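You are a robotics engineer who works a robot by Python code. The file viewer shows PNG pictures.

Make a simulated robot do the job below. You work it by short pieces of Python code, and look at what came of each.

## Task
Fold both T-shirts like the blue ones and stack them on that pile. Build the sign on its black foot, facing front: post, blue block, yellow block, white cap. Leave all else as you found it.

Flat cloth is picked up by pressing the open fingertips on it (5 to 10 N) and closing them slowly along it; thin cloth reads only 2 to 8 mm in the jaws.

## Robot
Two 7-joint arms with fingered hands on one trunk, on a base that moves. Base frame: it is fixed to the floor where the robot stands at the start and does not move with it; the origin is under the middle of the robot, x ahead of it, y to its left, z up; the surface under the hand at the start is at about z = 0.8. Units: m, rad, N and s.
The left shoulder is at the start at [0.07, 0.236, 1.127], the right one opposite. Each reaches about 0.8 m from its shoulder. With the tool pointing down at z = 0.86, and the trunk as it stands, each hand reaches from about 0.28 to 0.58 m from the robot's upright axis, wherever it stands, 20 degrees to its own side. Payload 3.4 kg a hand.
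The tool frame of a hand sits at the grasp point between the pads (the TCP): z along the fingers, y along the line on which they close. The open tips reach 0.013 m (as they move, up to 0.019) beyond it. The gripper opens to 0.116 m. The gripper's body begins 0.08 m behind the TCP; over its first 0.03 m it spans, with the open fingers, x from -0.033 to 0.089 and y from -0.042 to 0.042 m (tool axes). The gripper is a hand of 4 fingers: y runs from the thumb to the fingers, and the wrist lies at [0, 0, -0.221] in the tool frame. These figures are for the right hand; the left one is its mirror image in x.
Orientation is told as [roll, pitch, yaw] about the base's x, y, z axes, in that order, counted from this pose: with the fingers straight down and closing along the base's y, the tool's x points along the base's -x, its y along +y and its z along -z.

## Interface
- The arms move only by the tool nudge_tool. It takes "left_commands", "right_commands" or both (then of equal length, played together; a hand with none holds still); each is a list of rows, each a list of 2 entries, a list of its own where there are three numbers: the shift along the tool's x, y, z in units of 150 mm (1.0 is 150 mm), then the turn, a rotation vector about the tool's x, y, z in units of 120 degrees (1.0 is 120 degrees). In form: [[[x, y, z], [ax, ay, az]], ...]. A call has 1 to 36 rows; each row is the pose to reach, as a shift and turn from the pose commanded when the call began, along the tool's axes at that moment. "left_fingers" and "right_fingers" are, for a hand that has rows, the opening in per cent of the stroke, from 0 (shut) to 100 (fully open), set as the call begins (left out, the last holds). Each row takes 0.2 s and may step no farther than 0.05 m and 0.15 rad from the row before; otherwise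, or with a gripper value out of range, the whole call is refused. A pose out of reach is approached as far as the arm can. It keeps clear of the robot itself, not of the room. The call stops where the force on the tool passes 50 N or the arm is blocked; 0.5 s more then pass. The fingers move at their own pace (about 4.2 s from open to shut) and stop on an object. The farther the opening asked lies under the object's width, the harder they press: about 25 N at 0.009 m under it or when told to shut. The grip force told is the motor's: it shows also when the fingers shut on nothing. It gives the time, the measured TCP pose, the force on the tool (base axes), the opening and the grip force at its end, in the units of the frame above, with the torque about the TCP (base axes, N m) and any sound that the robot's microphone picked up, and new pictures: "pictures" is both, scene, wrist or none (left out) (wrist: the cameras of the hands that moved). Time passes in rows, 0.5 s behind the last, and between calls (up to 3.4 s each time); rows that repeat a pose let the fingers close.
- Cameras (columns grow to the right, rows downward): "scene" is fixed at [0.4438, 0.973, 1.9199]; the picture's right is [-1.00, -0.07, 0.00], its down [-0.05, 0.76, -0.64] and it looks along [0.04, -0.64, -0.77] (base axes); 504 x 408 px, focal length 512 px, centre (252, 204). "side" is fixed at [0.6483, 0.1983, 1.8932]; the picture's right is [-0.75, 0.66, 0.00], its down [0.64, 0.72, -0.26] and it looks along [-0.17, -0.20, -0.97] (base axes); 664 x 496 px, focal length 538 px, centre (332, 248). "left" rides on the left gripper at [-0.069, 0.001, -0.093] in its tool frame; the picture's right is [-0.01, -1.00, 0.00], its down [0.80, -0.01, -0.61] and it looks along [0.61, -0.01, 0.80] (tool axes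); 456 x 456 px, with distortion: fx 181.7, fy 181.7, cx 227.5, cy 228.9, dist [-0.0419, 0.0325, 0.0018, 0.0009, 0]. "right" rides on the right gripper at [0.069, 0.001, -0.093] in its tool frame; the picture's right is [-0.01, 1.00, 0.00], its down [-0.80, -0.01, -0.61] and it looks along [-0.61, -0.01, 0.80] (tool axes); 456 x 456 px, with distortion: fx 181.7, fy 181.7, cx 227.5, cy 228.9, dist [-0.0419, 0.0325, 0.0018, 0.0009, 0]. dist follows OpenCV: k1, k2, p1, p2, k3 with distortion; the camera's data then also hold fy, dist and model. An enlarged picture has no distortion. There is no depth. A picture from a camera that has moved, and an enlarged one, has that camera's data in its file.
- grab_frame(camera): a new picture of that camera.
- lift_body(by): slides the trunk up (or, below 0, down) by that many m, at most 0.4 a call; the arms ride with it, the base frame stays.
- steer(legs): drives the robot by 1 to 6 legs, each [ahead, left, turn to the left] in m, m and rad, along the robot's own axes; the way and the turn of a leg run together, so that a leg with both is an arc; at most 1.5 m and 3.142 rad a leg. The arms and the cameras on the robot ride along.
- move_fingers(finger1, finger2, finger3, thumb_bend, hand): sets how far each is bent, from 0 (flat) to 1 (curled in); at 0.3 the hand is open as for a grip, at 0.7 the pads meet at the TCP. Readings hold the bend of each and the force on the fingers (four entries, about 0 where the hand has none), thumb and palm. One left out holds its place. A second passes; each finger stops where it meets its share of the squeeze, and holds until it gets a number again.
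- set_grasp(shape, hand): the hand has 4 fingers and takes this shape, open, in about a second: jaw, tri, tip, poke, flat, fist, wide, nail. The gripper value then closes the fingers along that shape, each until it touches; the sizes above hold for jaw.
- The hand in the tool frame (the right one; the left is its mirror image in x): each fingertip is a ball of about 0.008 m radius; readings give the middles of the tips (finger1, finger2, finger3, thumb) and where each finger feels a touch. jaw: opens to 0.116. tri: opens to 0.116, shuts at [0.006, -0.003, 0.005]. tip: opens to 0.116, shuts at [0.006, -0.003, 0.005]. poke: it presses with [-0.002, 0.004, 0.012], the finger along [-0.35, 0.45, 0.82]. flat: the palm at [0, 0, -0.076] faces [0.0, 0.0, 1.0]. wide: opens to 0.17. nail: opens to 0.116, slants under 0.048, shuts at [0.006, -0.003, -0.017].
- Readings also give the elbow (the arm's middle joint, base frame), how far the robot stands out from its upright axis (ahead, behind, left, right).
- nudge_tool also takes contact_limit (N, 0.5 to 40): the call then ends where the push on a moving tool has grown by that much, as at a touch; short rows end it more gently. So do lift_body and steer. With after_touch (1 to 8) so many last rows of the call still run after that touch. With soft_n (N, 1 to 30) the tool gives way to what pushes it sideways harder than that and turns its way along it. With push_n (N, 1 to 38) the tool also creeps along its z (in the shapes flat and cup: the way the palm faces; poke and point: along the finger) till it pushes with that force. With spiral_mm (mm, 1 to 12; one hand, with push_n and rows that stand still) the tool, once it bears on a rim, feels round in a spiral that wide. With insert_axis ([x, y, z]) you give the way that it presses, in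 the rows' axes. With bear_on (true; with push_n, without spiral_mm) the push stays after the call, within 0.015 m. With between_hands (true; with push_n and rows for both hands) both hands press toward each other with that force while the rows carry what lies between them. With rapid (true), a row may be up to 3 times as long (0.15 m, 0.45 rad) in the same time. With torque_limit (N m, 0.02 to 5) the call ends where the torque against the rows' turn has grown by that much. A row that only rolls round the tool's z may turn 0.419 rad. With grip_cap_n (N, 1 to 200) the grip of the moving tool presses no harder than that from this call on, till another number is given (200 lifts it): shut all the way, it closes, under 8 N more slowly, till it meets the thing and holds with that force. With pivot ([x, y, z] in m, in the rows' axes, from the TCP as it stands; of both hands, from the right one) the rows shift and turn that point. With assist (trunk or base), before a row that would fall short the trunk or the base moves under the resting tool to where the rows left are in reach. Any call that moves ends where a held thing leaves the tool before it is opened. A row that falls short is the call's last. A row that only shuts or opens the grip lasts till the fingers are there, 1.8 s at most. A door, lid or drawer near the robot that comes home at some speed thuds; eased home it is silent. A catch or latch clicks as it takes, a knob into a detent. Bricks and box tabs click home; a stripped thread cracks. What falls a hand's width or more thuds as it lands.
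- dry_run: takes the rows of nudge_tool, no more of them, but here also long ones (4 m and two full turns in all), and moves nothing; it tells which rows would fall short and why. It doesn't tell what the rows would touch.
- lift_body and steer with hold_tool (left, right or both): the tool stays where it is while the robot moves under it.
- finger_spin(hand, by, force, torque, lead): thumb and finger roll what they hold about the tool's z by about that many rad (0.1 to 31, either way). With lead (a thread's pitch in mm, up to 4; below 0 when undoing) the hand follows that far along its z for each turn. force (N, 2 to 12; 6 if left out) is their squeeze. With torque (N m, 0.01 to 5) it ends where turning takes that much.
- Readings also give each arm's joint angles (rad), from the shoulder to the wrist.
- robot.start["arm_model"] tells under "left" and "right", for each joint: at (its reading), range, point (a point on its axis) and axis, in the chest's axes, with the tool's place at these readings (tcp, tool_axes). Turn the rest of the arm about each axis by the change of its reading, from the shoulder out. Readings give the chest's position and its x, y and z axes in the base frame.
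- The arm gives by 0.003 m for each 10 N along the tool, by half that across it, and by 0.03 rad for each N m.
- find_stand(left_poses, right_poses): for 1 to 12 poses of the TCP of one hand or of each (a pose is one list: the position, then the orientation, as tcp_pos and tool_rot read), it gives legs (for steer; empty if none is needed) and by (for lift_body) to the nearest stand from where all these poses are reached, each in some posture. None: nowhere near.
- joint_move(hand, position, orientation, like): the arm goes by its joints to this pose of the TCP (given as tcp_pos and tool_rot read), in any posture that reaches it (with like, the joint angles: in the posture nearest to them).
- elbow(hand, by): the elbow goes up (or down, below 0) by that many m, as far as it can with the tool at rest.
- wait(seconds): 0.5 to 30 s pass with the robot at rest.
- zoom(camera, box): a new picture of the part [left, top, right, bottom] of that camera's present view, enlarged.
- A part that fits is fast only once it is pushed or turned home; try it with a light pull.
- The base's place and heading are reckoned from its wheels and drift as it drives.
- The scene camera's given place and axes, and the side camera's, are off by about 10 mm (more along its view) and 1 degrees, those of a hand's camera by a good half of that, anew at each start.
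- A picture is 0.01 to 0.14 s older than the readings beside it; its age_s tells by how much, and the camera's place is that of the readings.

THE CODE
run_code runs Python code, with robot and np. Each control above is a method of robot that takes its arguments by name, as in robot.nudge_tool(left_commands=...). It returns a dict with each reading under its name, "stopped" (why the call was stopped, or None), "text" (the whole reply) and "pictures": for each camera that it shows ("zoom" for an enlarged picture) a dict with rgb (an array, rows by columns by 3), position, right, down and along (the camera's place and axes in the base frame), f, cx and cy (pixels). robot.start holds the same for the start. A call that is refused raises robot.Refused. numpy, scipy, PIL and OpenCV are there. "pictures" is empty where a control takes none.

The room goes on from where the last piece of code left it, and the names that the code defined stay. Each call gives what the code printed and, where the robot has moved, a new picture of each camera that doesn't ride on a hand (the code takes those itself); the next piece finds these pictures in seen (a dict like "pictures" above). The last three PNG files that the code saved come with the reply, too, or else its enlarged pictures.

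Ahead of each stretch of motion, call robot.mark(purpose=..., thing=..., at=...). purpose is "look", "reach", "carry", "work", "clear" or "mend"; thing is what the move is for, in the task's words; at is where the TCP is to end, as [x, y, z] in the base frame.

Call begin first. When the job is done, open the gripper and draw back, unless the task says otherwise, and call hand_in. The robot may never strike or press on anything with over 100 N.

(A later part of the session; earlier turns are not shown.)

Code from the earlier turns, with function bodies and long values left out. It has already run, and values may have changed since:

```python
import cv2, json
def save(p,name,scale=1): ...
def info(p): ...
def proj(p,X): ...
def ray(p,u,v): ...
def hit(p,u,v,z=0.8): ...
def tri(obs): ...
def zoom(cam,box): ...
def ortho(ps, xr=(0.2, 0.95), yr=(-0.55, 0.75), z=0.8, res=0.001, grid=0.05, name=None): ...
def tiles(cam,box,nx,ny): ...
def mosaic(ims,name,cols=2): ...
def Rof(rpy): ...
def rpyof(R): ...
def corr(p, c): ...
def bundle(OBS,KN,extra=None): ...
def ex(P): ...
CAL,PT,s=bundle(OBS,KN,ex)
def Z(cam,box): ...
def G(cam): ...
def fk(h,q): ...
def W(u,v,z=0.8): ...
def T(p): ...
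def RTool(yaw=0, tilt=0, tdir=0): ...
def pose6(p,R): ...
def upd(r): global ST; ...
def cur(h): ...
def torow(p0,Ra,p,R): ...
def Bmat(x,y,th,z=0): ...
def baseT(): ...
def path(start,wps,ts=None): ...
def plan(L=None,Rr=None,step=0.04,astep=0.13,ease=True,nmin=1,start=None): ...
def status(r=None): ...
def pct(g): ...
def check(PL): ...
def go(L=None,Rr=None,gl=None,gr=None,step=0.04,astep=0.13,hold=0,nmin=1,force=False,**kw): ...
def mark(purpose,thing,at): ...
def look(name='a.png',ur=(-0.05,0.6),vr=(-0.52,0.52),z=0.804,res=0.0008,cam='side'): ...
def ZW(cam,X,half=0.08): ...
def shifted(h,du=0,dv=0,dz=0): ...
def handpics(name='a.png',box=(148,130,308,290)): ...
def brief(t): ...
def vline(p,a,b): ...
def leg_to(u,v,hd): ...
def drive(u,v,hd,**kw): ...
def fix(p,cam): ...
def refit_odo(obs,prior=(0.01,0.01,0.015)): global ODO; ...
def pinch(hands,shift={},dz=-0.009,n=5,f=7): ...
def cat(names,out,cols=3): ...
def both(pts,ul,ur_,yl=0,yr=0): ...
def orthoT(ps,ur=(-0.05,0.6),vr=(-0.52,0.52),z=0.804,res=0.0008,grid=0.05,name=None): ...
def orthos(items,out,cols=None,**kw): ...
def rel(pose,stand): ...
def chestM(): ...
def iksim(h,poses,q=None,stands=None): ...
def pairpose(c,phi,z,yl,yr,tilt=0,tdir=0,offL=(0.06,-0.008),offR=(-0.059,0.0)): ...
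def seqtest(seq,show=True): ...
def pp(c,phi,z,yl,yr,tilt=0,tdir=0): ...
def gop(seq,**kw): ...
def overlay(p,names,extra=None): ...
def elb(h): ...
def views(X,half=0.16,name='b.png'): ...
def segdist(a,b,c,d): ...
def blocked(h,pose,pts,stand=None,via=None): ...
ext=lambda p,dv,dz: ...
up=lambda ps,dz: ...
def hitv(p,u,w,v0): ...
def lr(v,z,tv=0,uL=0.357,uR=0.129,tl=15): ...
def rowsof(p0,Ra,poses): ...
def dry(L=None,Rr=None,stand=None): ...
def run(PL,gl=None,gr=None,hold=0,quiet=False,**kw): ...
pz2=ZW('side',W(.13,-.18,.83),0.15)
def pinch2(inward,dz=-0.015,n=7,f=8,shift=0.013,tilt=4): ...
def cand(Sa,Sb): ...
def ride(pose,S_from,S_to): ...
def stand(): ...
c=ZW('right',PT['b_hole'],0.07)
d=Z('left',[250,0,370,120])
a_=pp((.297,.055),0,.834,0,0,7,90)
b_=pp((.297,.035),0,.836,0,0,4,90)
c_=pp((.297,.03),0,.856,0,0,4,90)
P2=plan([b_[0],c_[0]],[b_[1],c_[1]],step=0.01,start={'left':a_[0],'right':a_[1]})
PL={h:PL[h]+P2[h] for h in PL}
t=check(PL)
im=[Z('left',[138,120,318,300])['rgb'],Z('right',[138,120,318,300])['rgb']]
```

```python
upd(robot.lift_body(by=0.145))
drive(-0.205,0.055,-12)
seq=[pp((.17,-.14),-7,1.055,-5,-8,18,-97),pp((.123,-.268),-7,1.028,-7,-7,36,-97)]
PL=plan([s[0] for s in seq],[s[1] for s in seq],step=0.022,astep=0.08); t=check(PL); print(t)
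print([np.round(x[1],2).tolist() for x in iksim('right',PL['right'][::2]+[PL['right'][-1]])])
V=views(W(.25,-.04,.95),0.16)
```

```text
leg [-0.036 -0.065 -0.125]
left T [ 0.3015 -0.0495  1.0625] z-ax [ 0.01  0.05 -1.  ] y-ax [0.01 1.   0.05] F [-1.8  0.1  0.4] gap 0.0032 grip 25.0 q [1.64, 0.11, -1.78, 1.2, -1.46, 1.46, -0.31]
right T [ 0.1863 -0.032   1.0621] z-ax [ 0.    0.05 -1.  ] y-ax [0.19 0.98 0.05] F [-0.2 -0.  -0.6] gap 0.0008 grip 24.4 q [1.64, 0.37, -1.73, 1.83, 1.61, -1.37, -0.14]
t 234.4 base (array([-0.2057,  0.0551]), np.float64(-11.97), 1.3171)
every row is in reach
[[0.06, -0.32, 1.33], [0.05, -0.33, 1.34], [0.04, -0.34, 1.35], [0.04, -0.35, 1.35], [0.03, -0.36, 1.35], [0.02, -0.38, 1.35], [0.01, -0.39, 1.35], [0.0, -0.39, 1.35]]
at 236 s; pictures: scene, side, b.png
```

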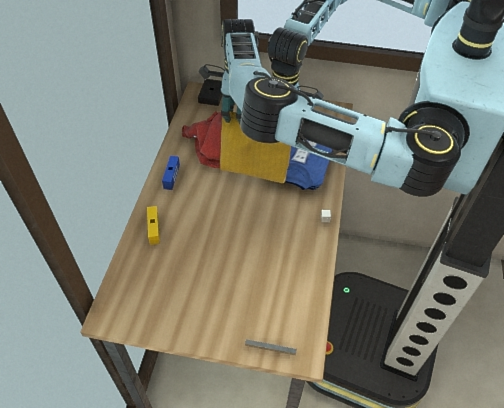

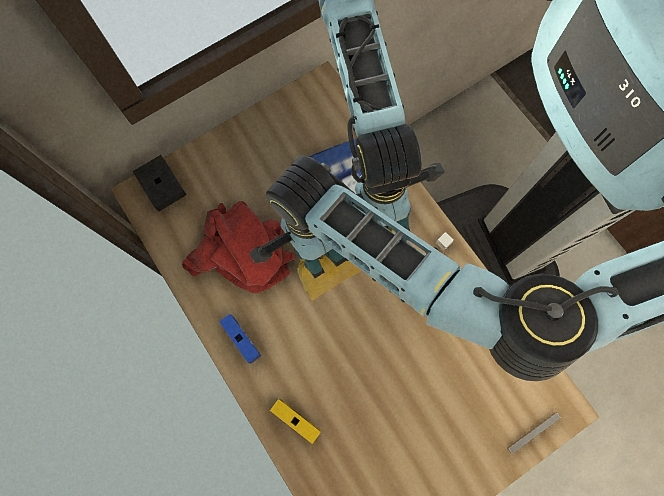

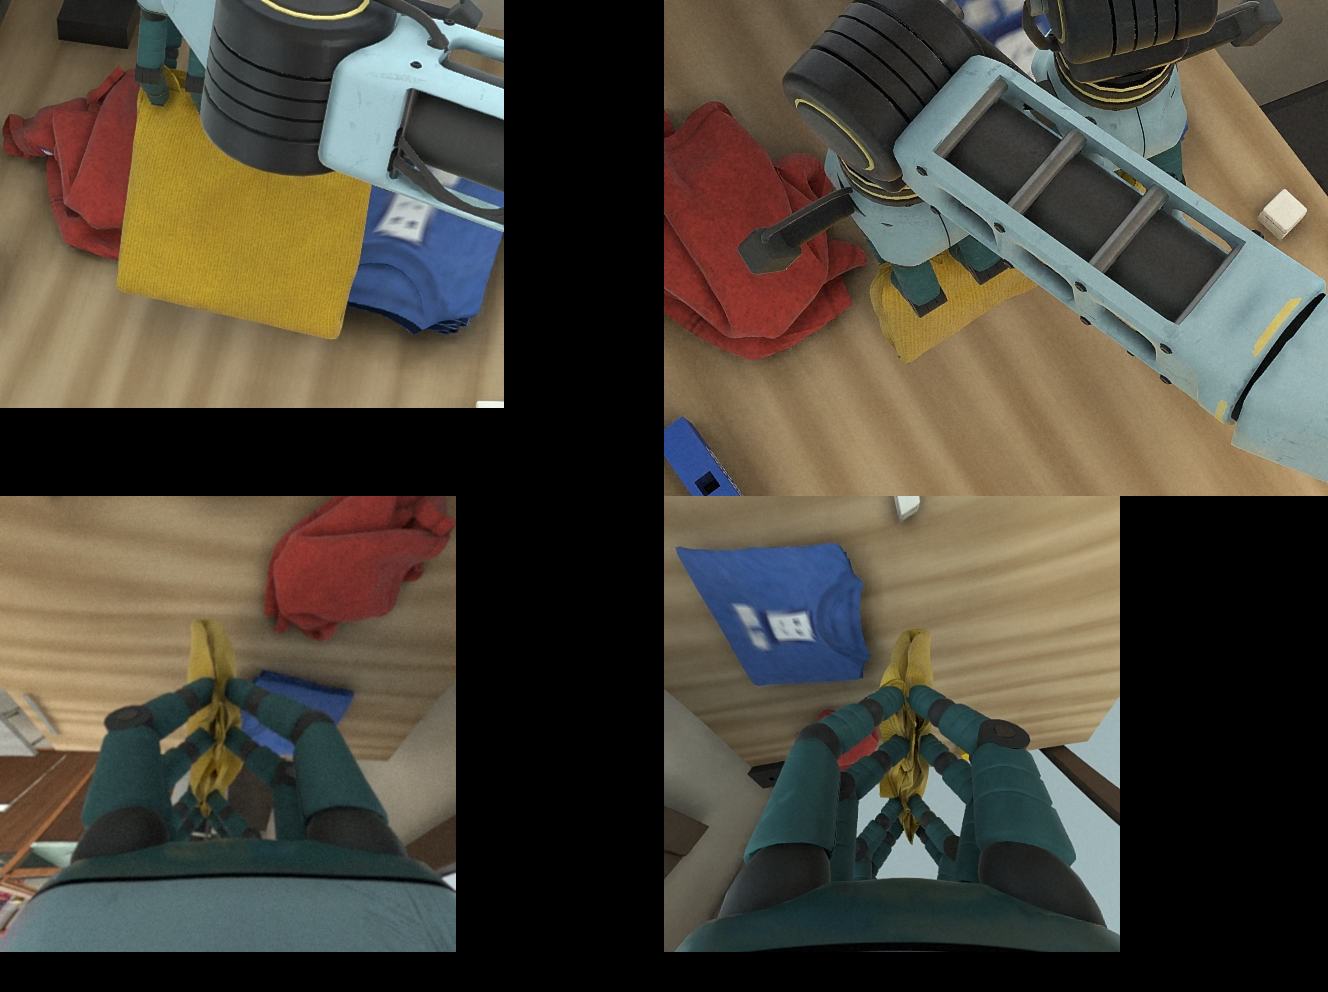

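```python
X,e=tri([(V[0],118,289),(V[1],906-664,362)]); print(T(X),e)
print(hitv(V[0],338,339,T(X)[1]+0.027))
print(T(hit(V[2],200,621-496,X[2])),T(hit(V[3],925-664,630-496,X[2])))
orthos([pz2,Z('right',[0,30,220,250])],'a.png',ur=(0.0,0.28),vr=(-0.35,-0.02),z=0.832,res=0.0006,grid=0.02)
```

```text
[ 0.34488143 -0.0222278   0.85275885] [array([14.6, -3.6]), array([-9.5, 15.1])]
[0.16968141 0.0047722  0.85748194]
[0.33510921 0.00283019 0.85275885] [0.17616834 0.02962594 0.85275885]
at 239 s; pictures: a.png
```

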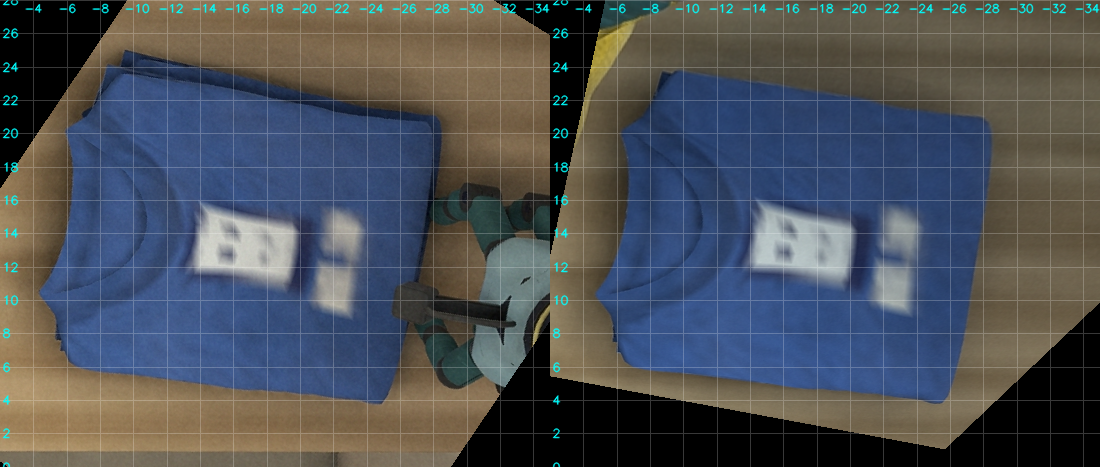

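```python
r=run(PL); print(elb('right'))
V=views(W(.13,-.25,.9))
```

```text
left T [ 0.1805 -0.2773  1.0275] z-ax [-0.07 -0.58 -0.81] y-ax [ 0.1   0.81 -0.59] F [-0.1  1.2 -1.5] gap 0.0025 grip 25.1 q [1.35, -0.15, -1.66, 1.14, -1.61, 0.81, -0.23]
right T [ 0.0648 -0.2599  1.0282] z-ax [-0.07 -0.58 -0.81] y-ax [ 0.1   0.8  -0.59] F [-1.9  1.4 -0.2] gap 0.0 grip 25.3 q [1.78, 0.69, -2.17, 2.29, 1.34, -1.74, -0.05]
   left joints allow a turn about the tool's z of : [2.618, -3.316]
   right joints allow a turn about the tool's z of : [3.142, -2.967]
t 242.5 base (array([-0.2058,  0.055 ]), np.float64(-11.97), 1.3167)
[-1.12602816e-04 -3.89921713e-01  1.34700000e+00]
at 244 s; pictures: scene, side, b.png
```

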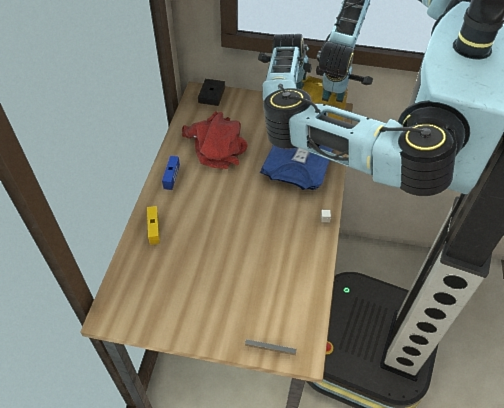

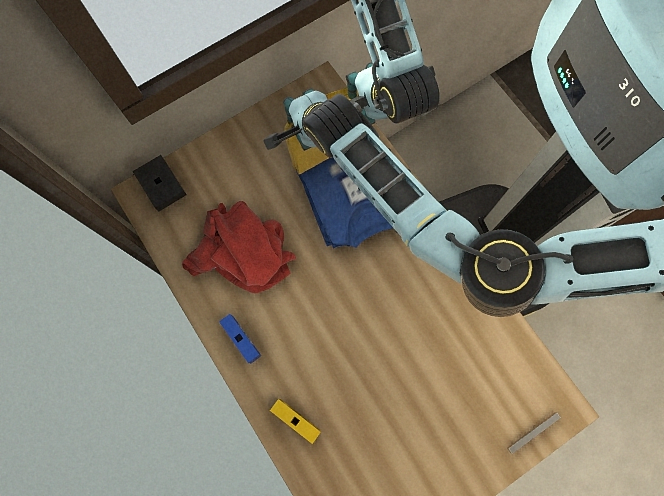

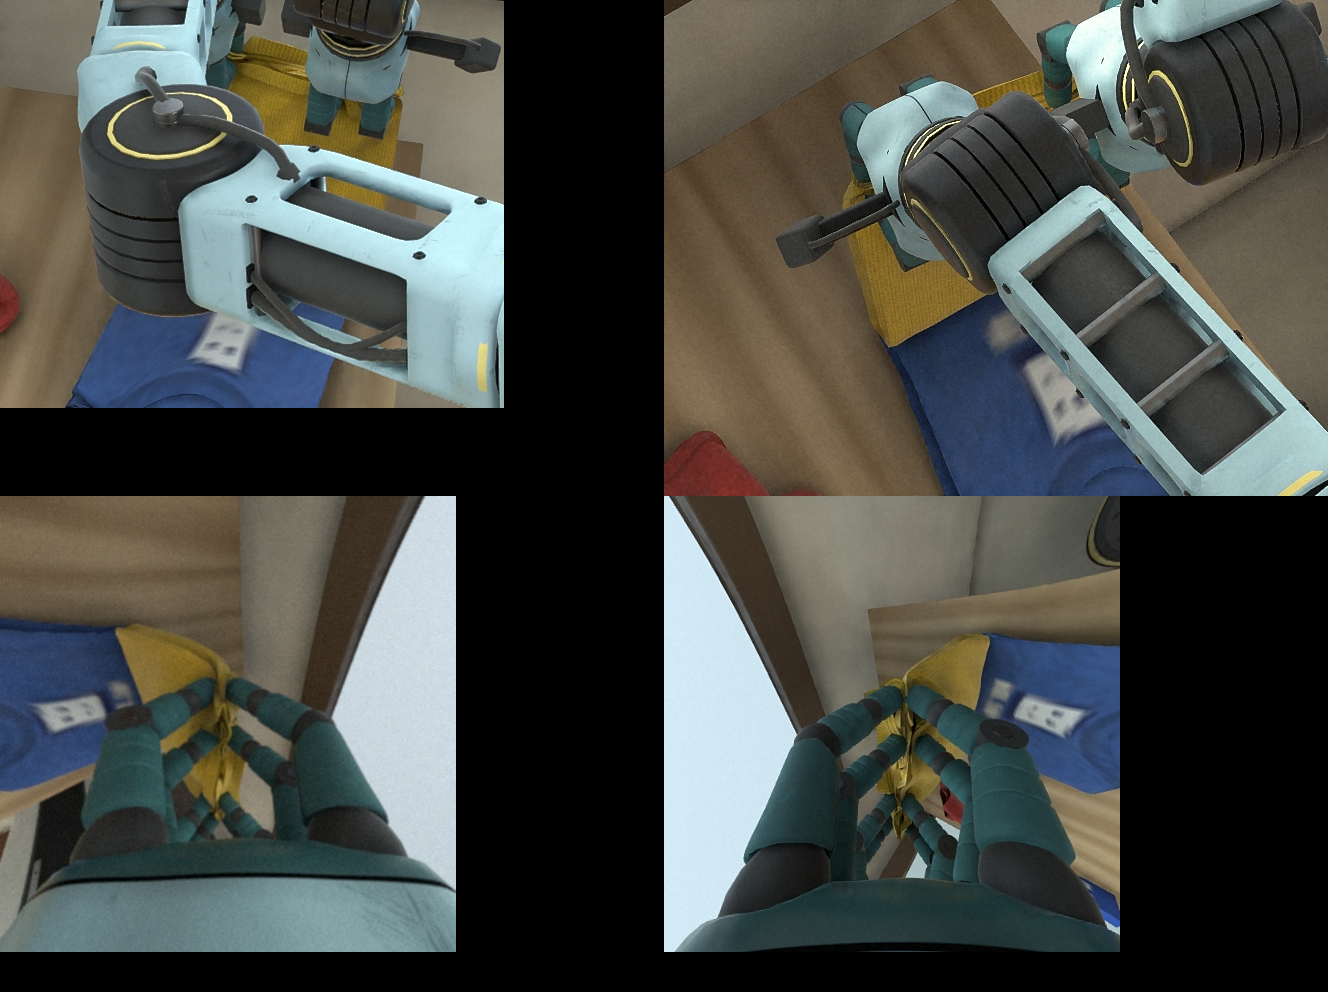

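```python
X,e=tri([(V[1],228,347),(V[2],116,133)]); print(T(X),e, T(hit(V[3],988-664,634-496,X[2])))
seq=[pp((.123,-.268),-7,1.0,-7,-7,36,-97),pp((.126,-.245),-7,.975,-7,-7,36,-97),pp((.135,-.17),-7,.915,-8,-6,32,-97),pp((.1425,-.108),-7,.868,-10,-4,24,-97)]
r=gop(seq,step=0.016,astep=0.06)
V=views(W(.13,-.18,.85))
```

```text
[ 0.21161641 -0.25613939  0.83452679] [array([-2.1,  1.3]), array([0.7, 1.5])] [ 0.04099297 -0.25198009  0.83452679]
left T [ 0.2003 -0.1171  0.8687] z-ax [-0.05 -0.4  -0.91] y-ax [ 0.17  0.9  -0.41] F [-0.9 -0.8  0.9] gap 0.0025 grip 25.2 q [1.2, 0.18, -1.89, 1.34, -1.76, 0.72, -0.32]
right T [ 0.0848 -0.0995  0.8681] z-ax [-0.05 -0.41 -0.91] y-ax [ 0.06  0.91 -0.41] F [-1.6 -1.   0.6] gap 0.0 grip 25.6 q [1.3, 0.18, -2.12, 1.75, 1.19, -1.48, 0.04]
   left joints allow a turn about the tool's z of : [2.618, -3.491]
   right joints allow a turn about the tool's z of : [3.491, -2.967]
t 248.4 base (array([-0.2058,  0.055 ]), np.float64(-11.97), 1.3169)
at 249 s; pictures: scene, side, b.png
```

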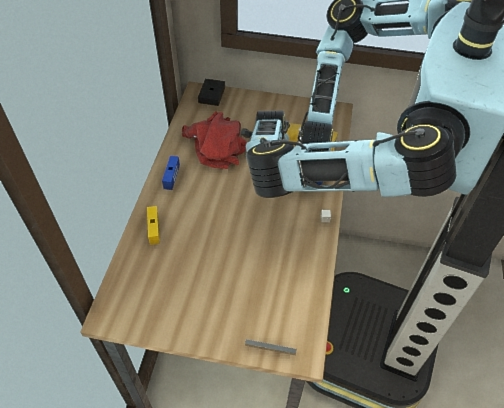

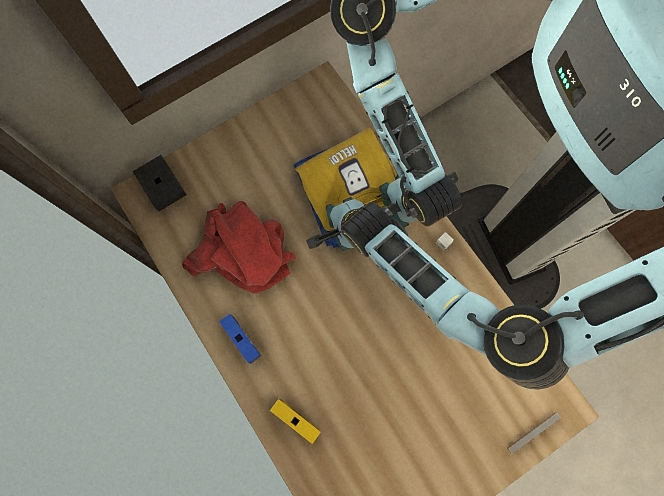

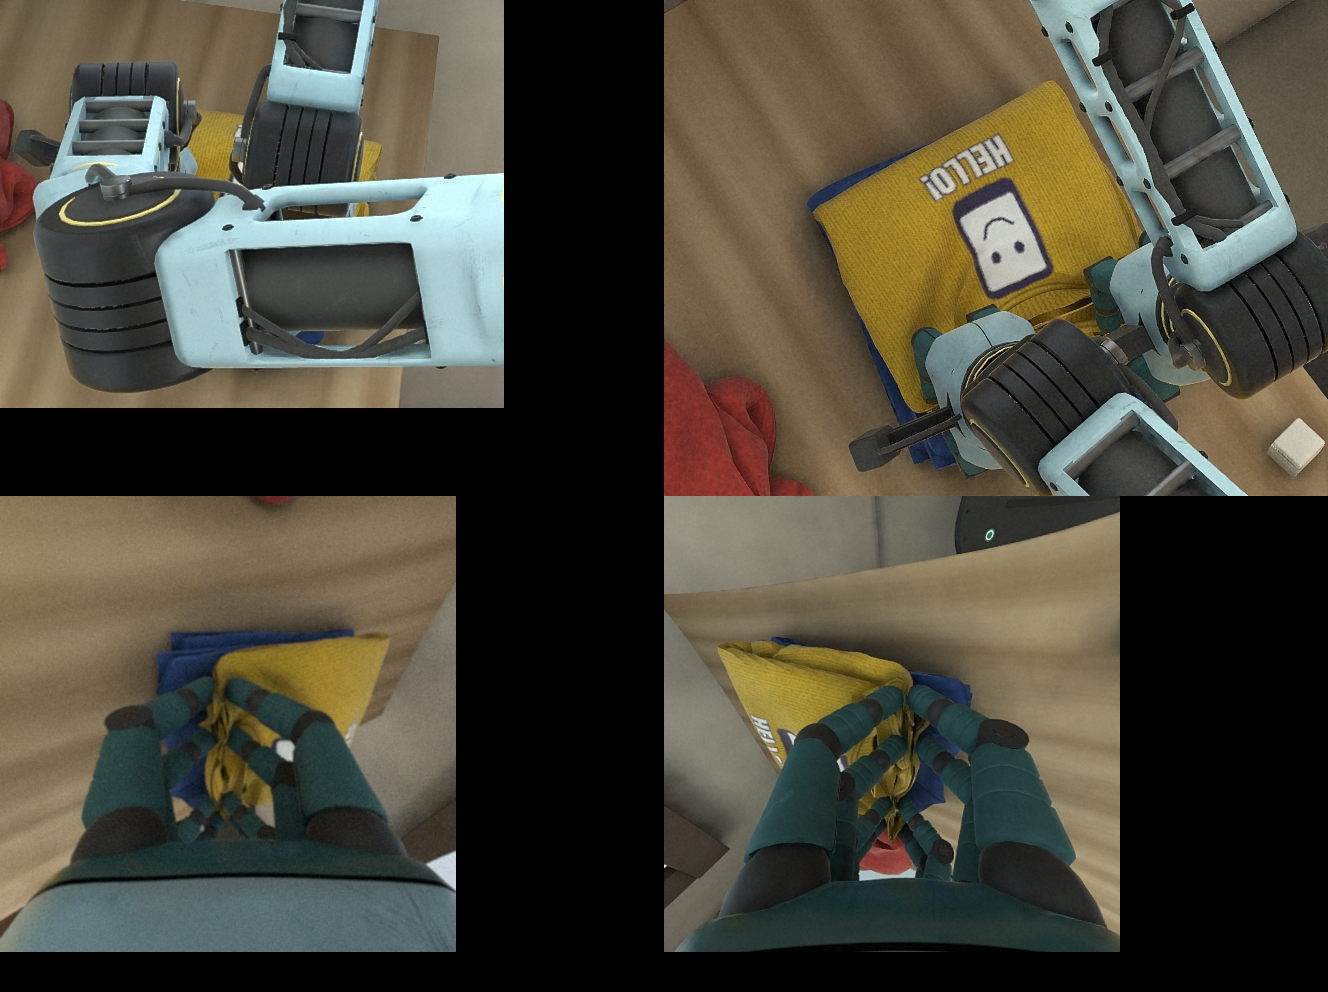

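```python
mark('clear','yellow T-shirt',W(.21,-.04,.92))
a_=pp((.145,-.088),-7,.864,-9,-5,8,-97); b_=pp((.150,-.045),-7,.863,-8,-6,3,-97); c_=pp((.155,-.02),-7,.91,-7,-7,0,-97)
PL=plan([a_[0]],[a_[1]],step=0.003,astep=0.04,ease=False); P2=plan([b_[0],c_[0]],[b_[1],c_[1]],step=0.009,start={'left':a_[0],'right':a_[1]})
PL={h:PL[h]+P2[h] for h in PL}; t=check(PL); print(t,len(PL['left'])); assert 'every' in t
r=run(PL,gl=0.045,gr=0.045)
V=views(W(.13,-.16,.85))
```

```text
every row is in reach 21
left T [ 0.2131 -0.0279  0.9088] z-ax [ 0.   -0.01 -1.  ] y-ax [ 0.13  0.99 -0.01] F [-0.5  0.3 -0.1] gap 0.0437 grip 0.0 q [1.42, 0.21, -1.98, 1.5, -1.7, 1.12, -0.14]
right T [ 0.0964 -0.0114  0.9097] z-ax [-0. -0. -1.] y-ax [ 0.12  0.99 -0.  ] F [-0.2 -0.1 -0.1] gap 0.0456 grip 0.0 q [1.33, 0.28, -1.96, 1.9, 1.18, -1.24, 0.08]
   left joints allow a turn about the tool's z of : [2.793, -3.142]
   right joints allow a turn about the tool's z of : [4.014, -3.142]
t 253.3 base (array([-0.2058,  0.055 ]), np.float64(-11.97), 1.3179)
at 253 s; pictures: scene, side, b.png
```

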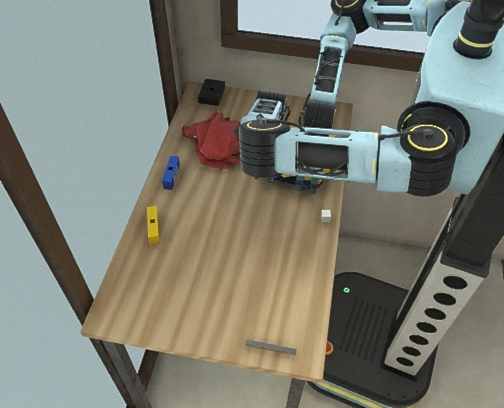

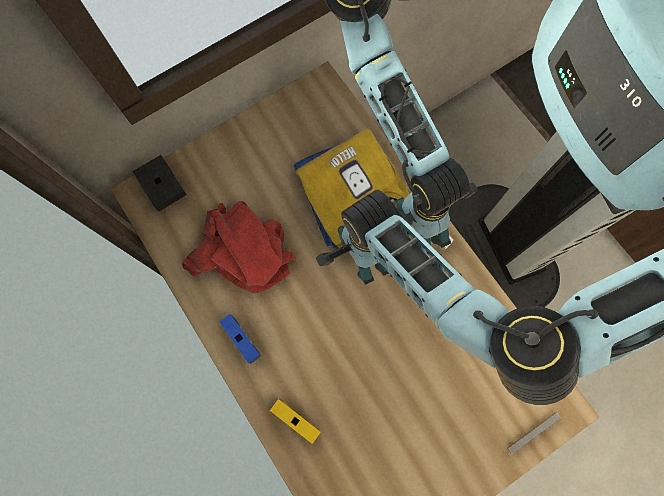

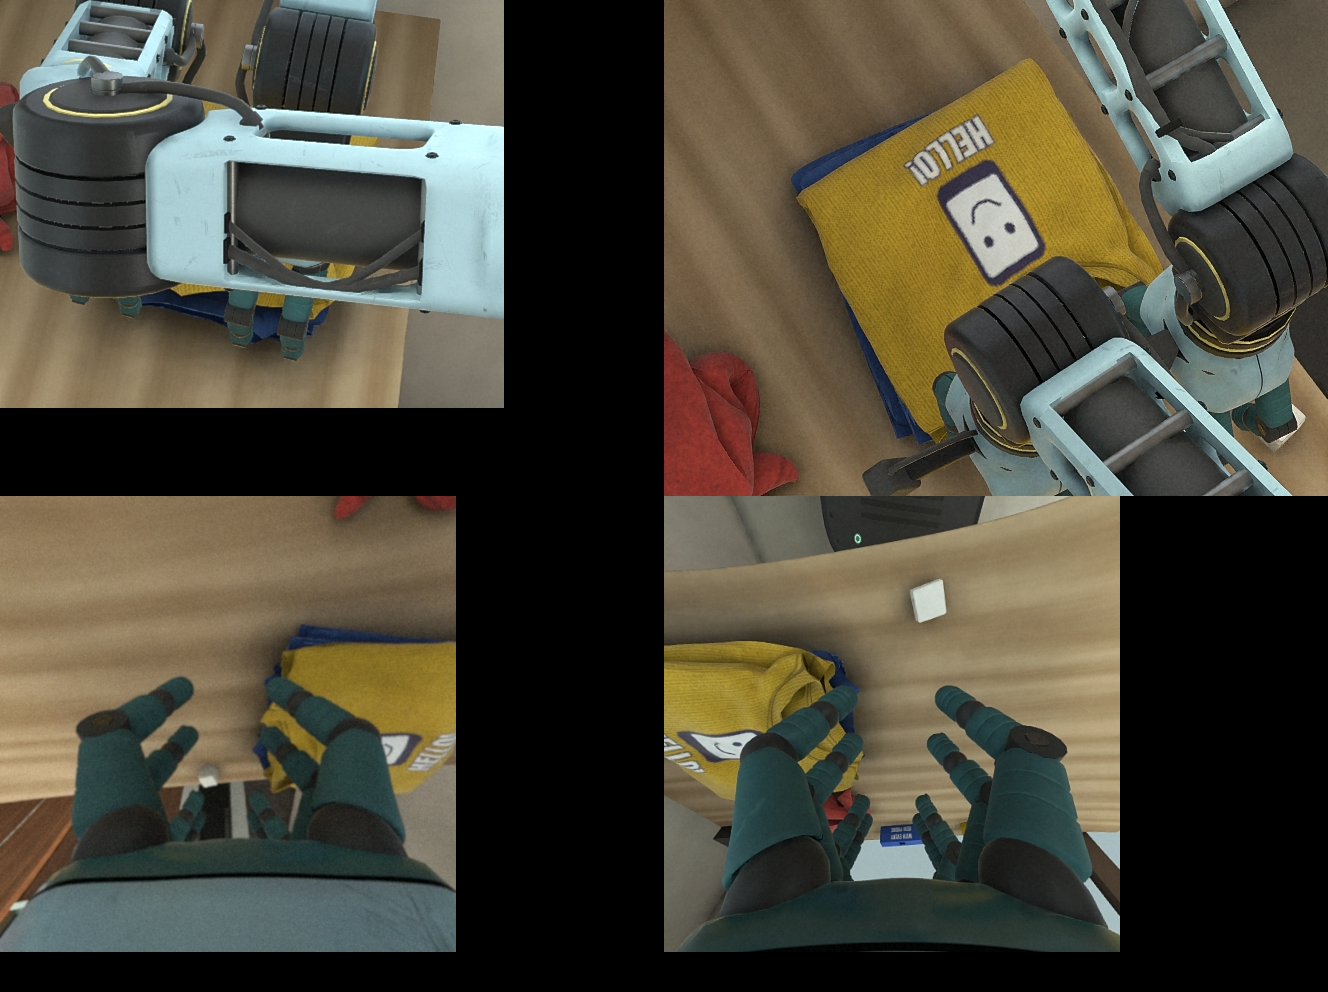

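```python
def enh(im,g=0.7,k=1.0):
    x=(im.astype(np.float32)/255)**g
    return np.clip(x*255*k,0,255).astype(np.uint8)
def redv(im):
    x=im[...,0].astype(np.float32)*0.7+im[...,1]*0.6; x=cv2.GaussianBlur(x,(0,0),0.8)
    lo,hi=np.percentile(x,1),np.percentile(x,99.5); y=np.clip((x-lo)/(hi-lo),0,1)*255
    y=cv2.createCLAHE(3.0,(4,4)).apply(y.astype(np.uint8)); return np.dstack([y]*3)
RS=[Z('side',b) for b in ([176,196,246,248],[232,196,302,248],[176,244,246,296],[232,244,302,296])]
mosaic([enh(p['rgb']) for p in RS],'a.png')
RC=Z('scene',[176,104,256,172]); save(dict(rgb=enh(RC['rgb'])),'b.png',2)
RF=Z('side',[175,196,305,296]); save(dict(rgb=redv(RF['rgb'])),'c.png',2)
```

```text
at 253 s; pictures: a.png, b.png, c.png
```

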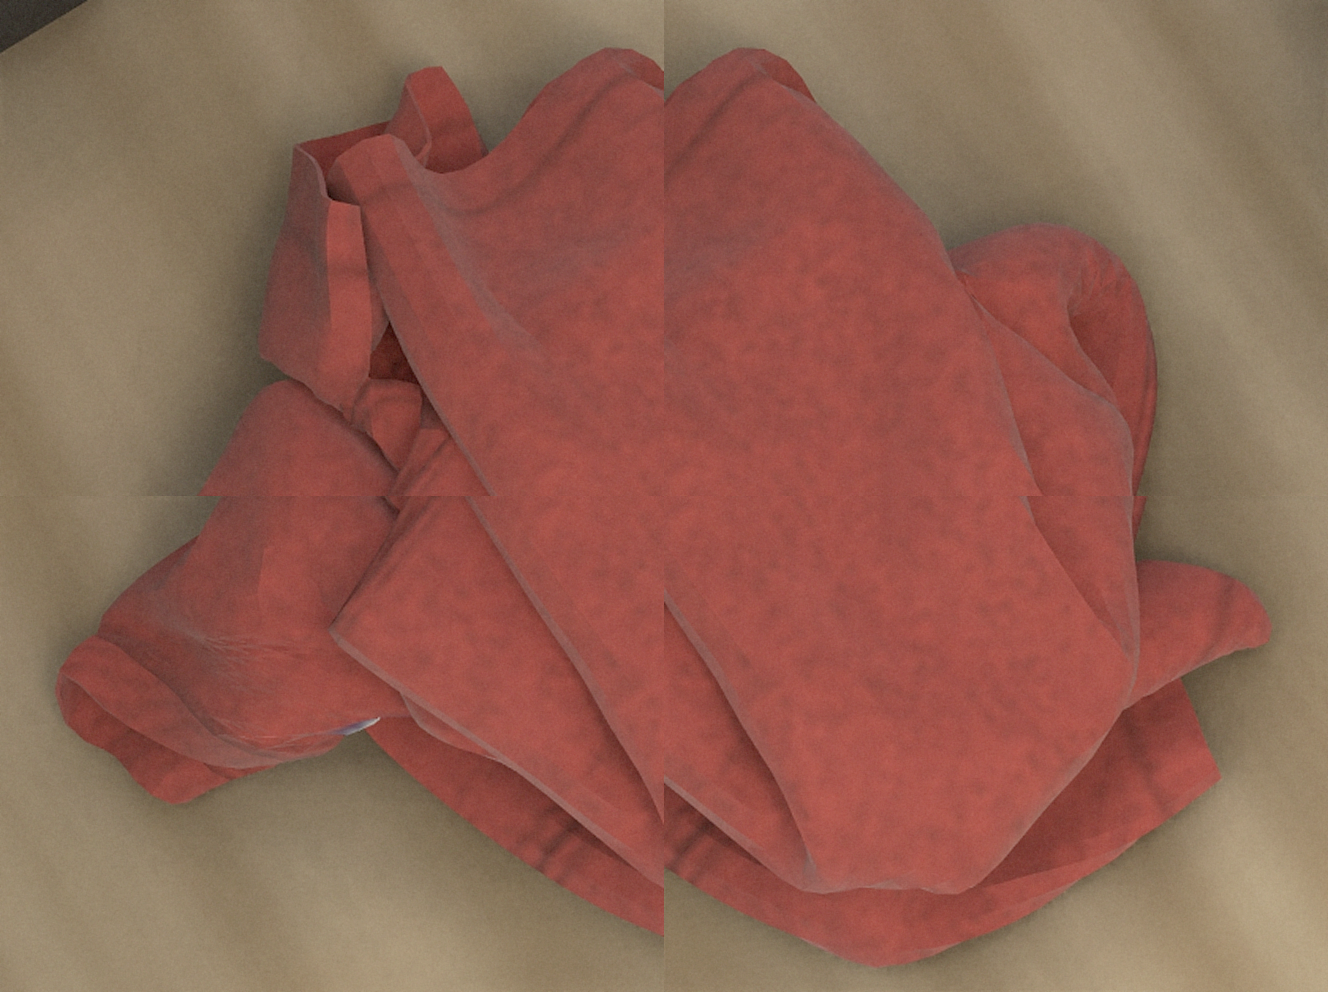

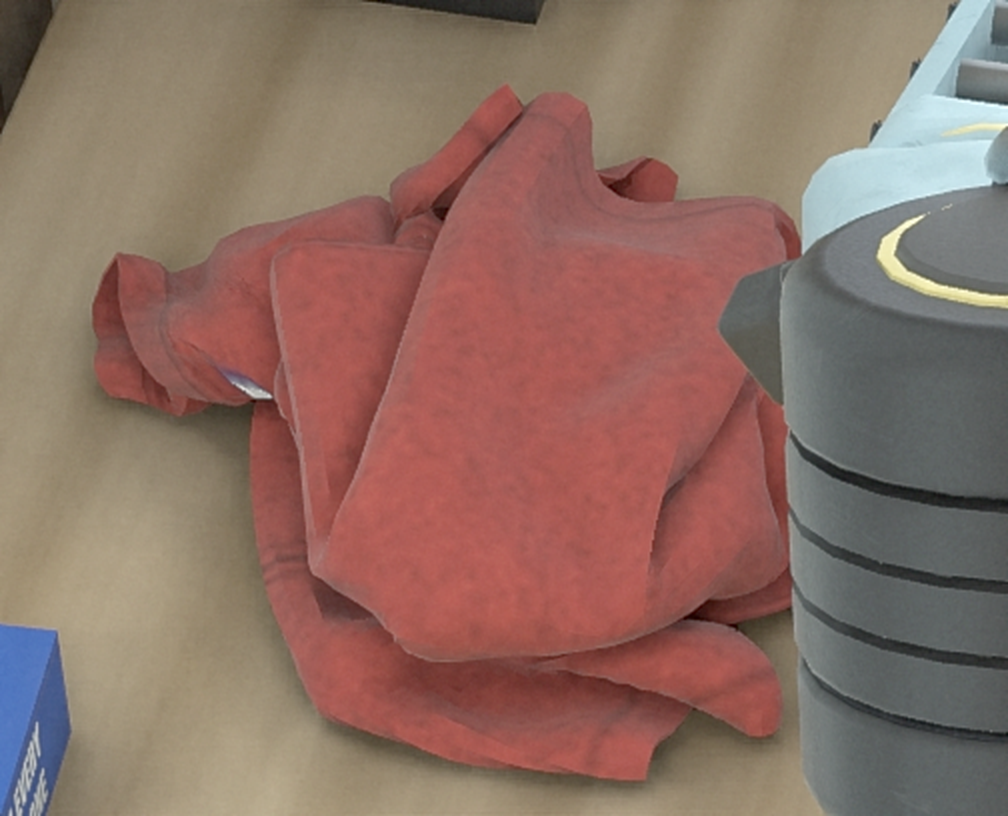

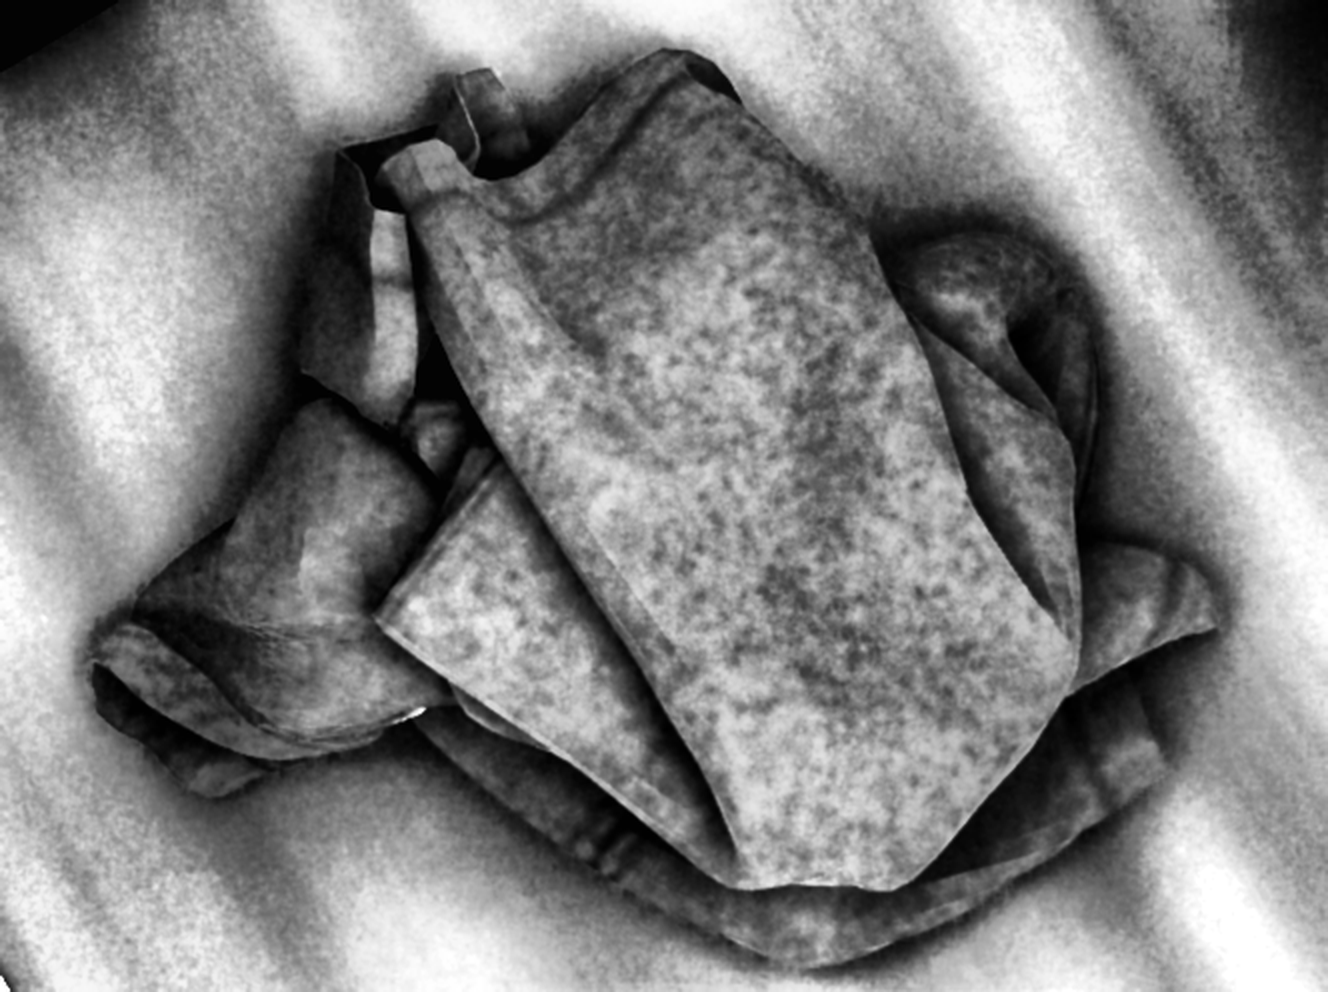

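```python
import inspect
s=G('side'); c=G('scene')
save(s,'side.png',1.5); save(c,'scene.png',2)
print(stand())
```

```text
(-0.2058, 0.055, -11.97, 1.3179)
at 253 s; pictures: side.png, scene.png
```

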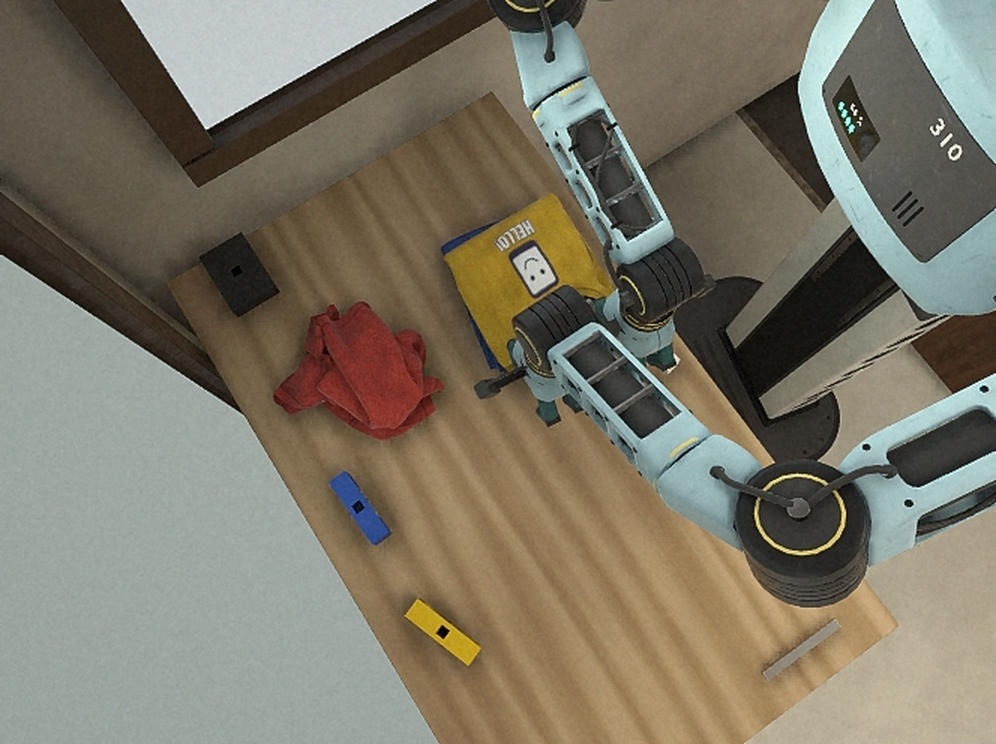

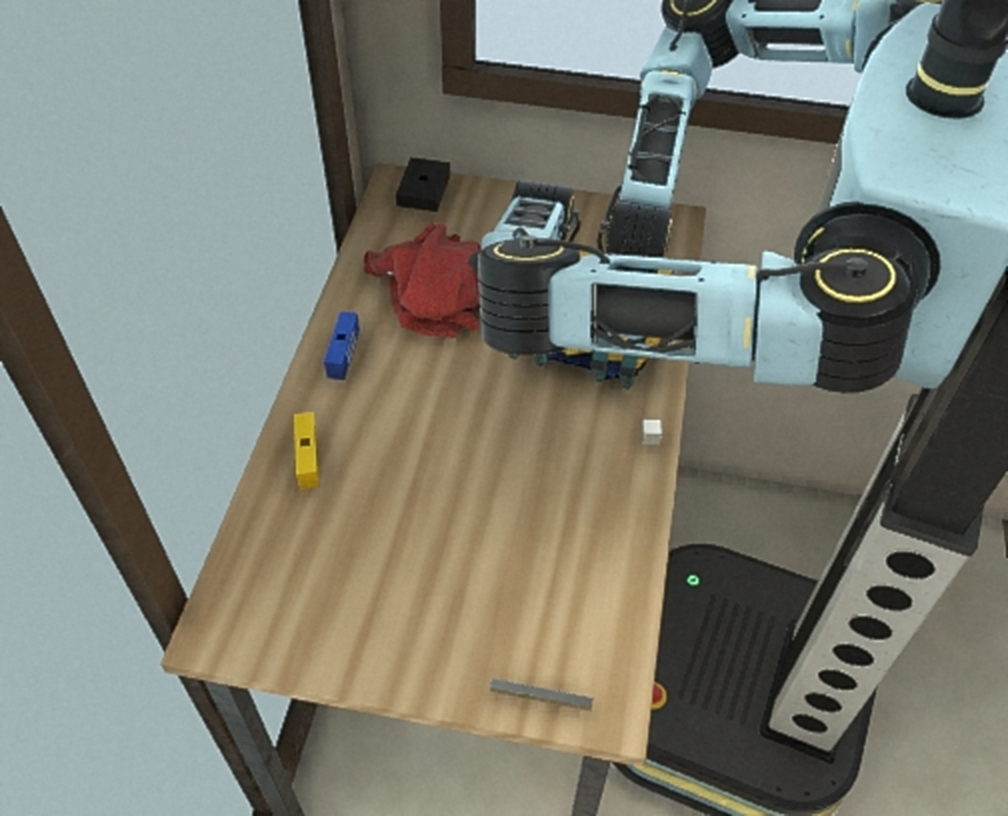

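```python
RF=Z('side',[175,190,305,300]); RC=Z('scene',[176,104,256,172])
def gam(p,g=0.75,sat=False):
    a=p['rgb'].astype(float)
    r=a[...,0]
    lo,hi=np.percentile(r,2),np.percentile(r,99)
    return a
from PIL import Image
def saveenh(p,name,scale=2,lo=50,hi=190):
    a=p['rgb'].astype(float)
    g=np.clip((a[...,0]-lo)/(hi-lo),0,1)*255
    out=np.stack([g,g*0.5+a[...,1]*0.8,g*0.5+a[...,2]*0.8],-1).clip(0,255).astype(np.uint8)
    im=Image.fromarray(out); im=im.resize((int(im.width*scale),int(im.height*scale)),Image.LANCZOS); im.save(name)
print(RF['rgb'].shape,RC['rgb'].shape)
saveenh(RF,'a.png',2); saveenh(RC,'b.png',2)
L=G('left'); save(L,'c.png',2)
```

```text
(496, 664, 3) (408, 504, 3)
at 253 s; pictures: a.png, b.png, c.png
```

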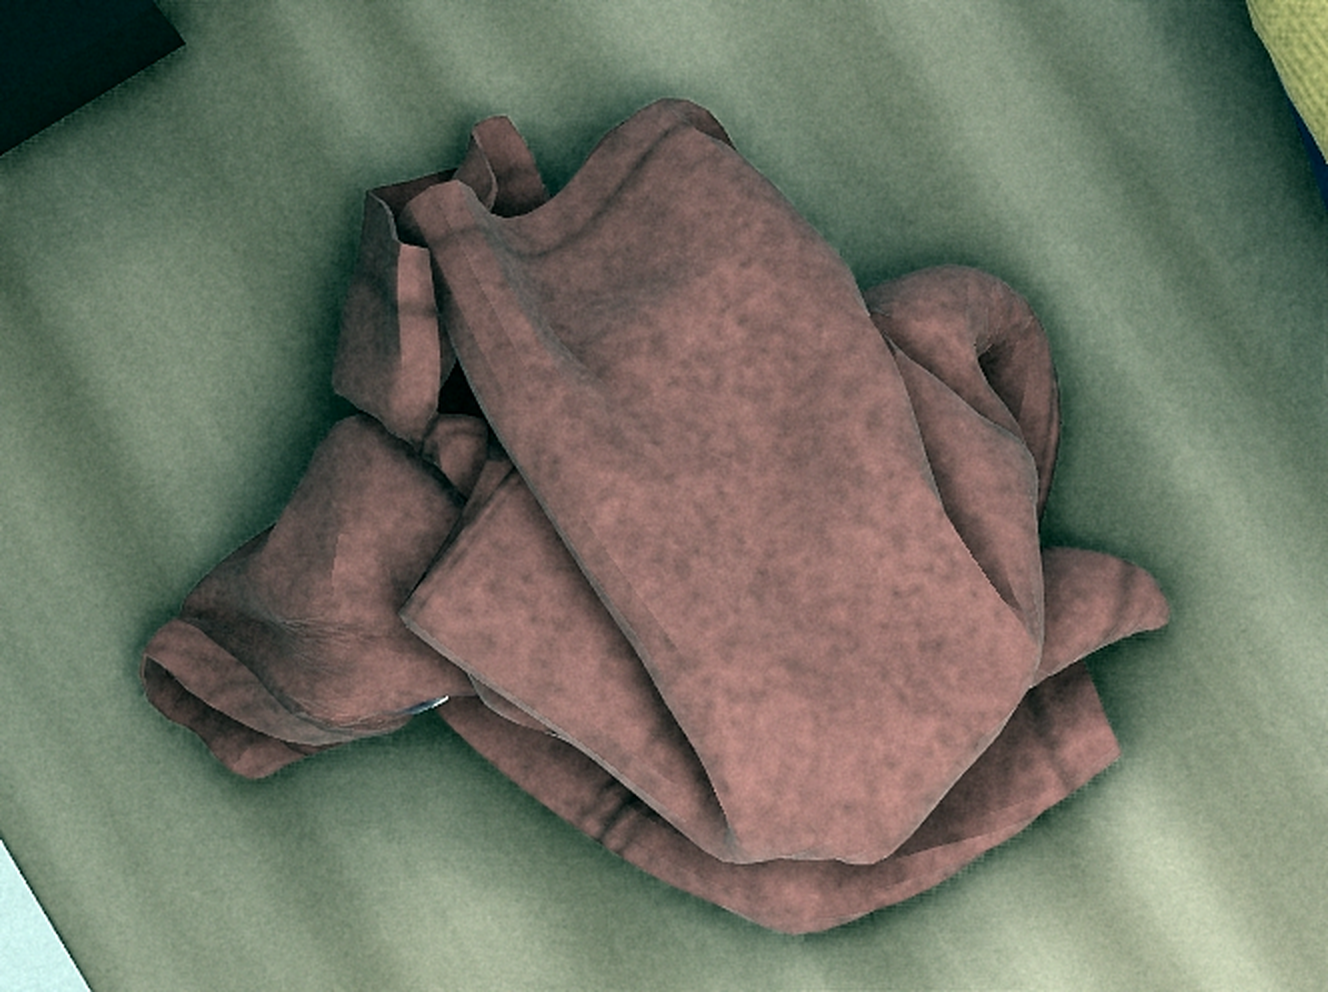

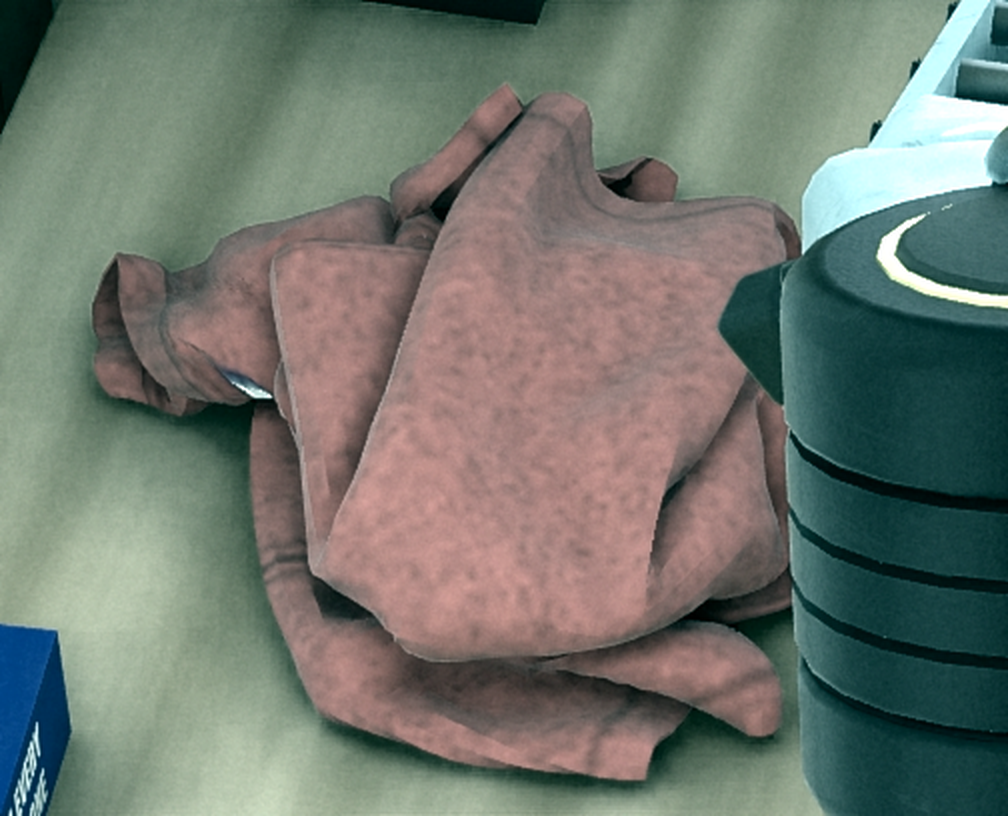

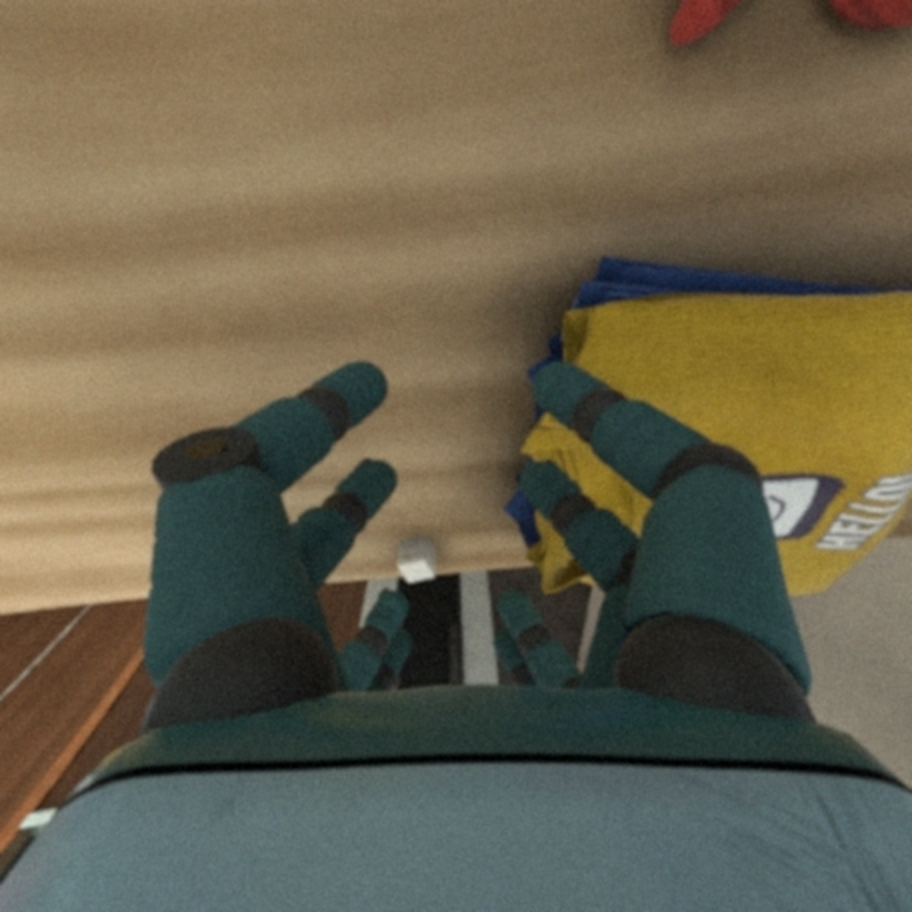

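```python
A=Z('side',[196,196,276,256]); saveenh(A,'a.png',2,40,170)
B=Z('side',[236,210,306,290]); saveenh(B,'b.png',2,40,170)
C=Z('side',[176,230,256,296]); saveenh(C,'c.png',2,40,170)
```

```text
at 253 s; pictures: a.png, b.png, c.png
```

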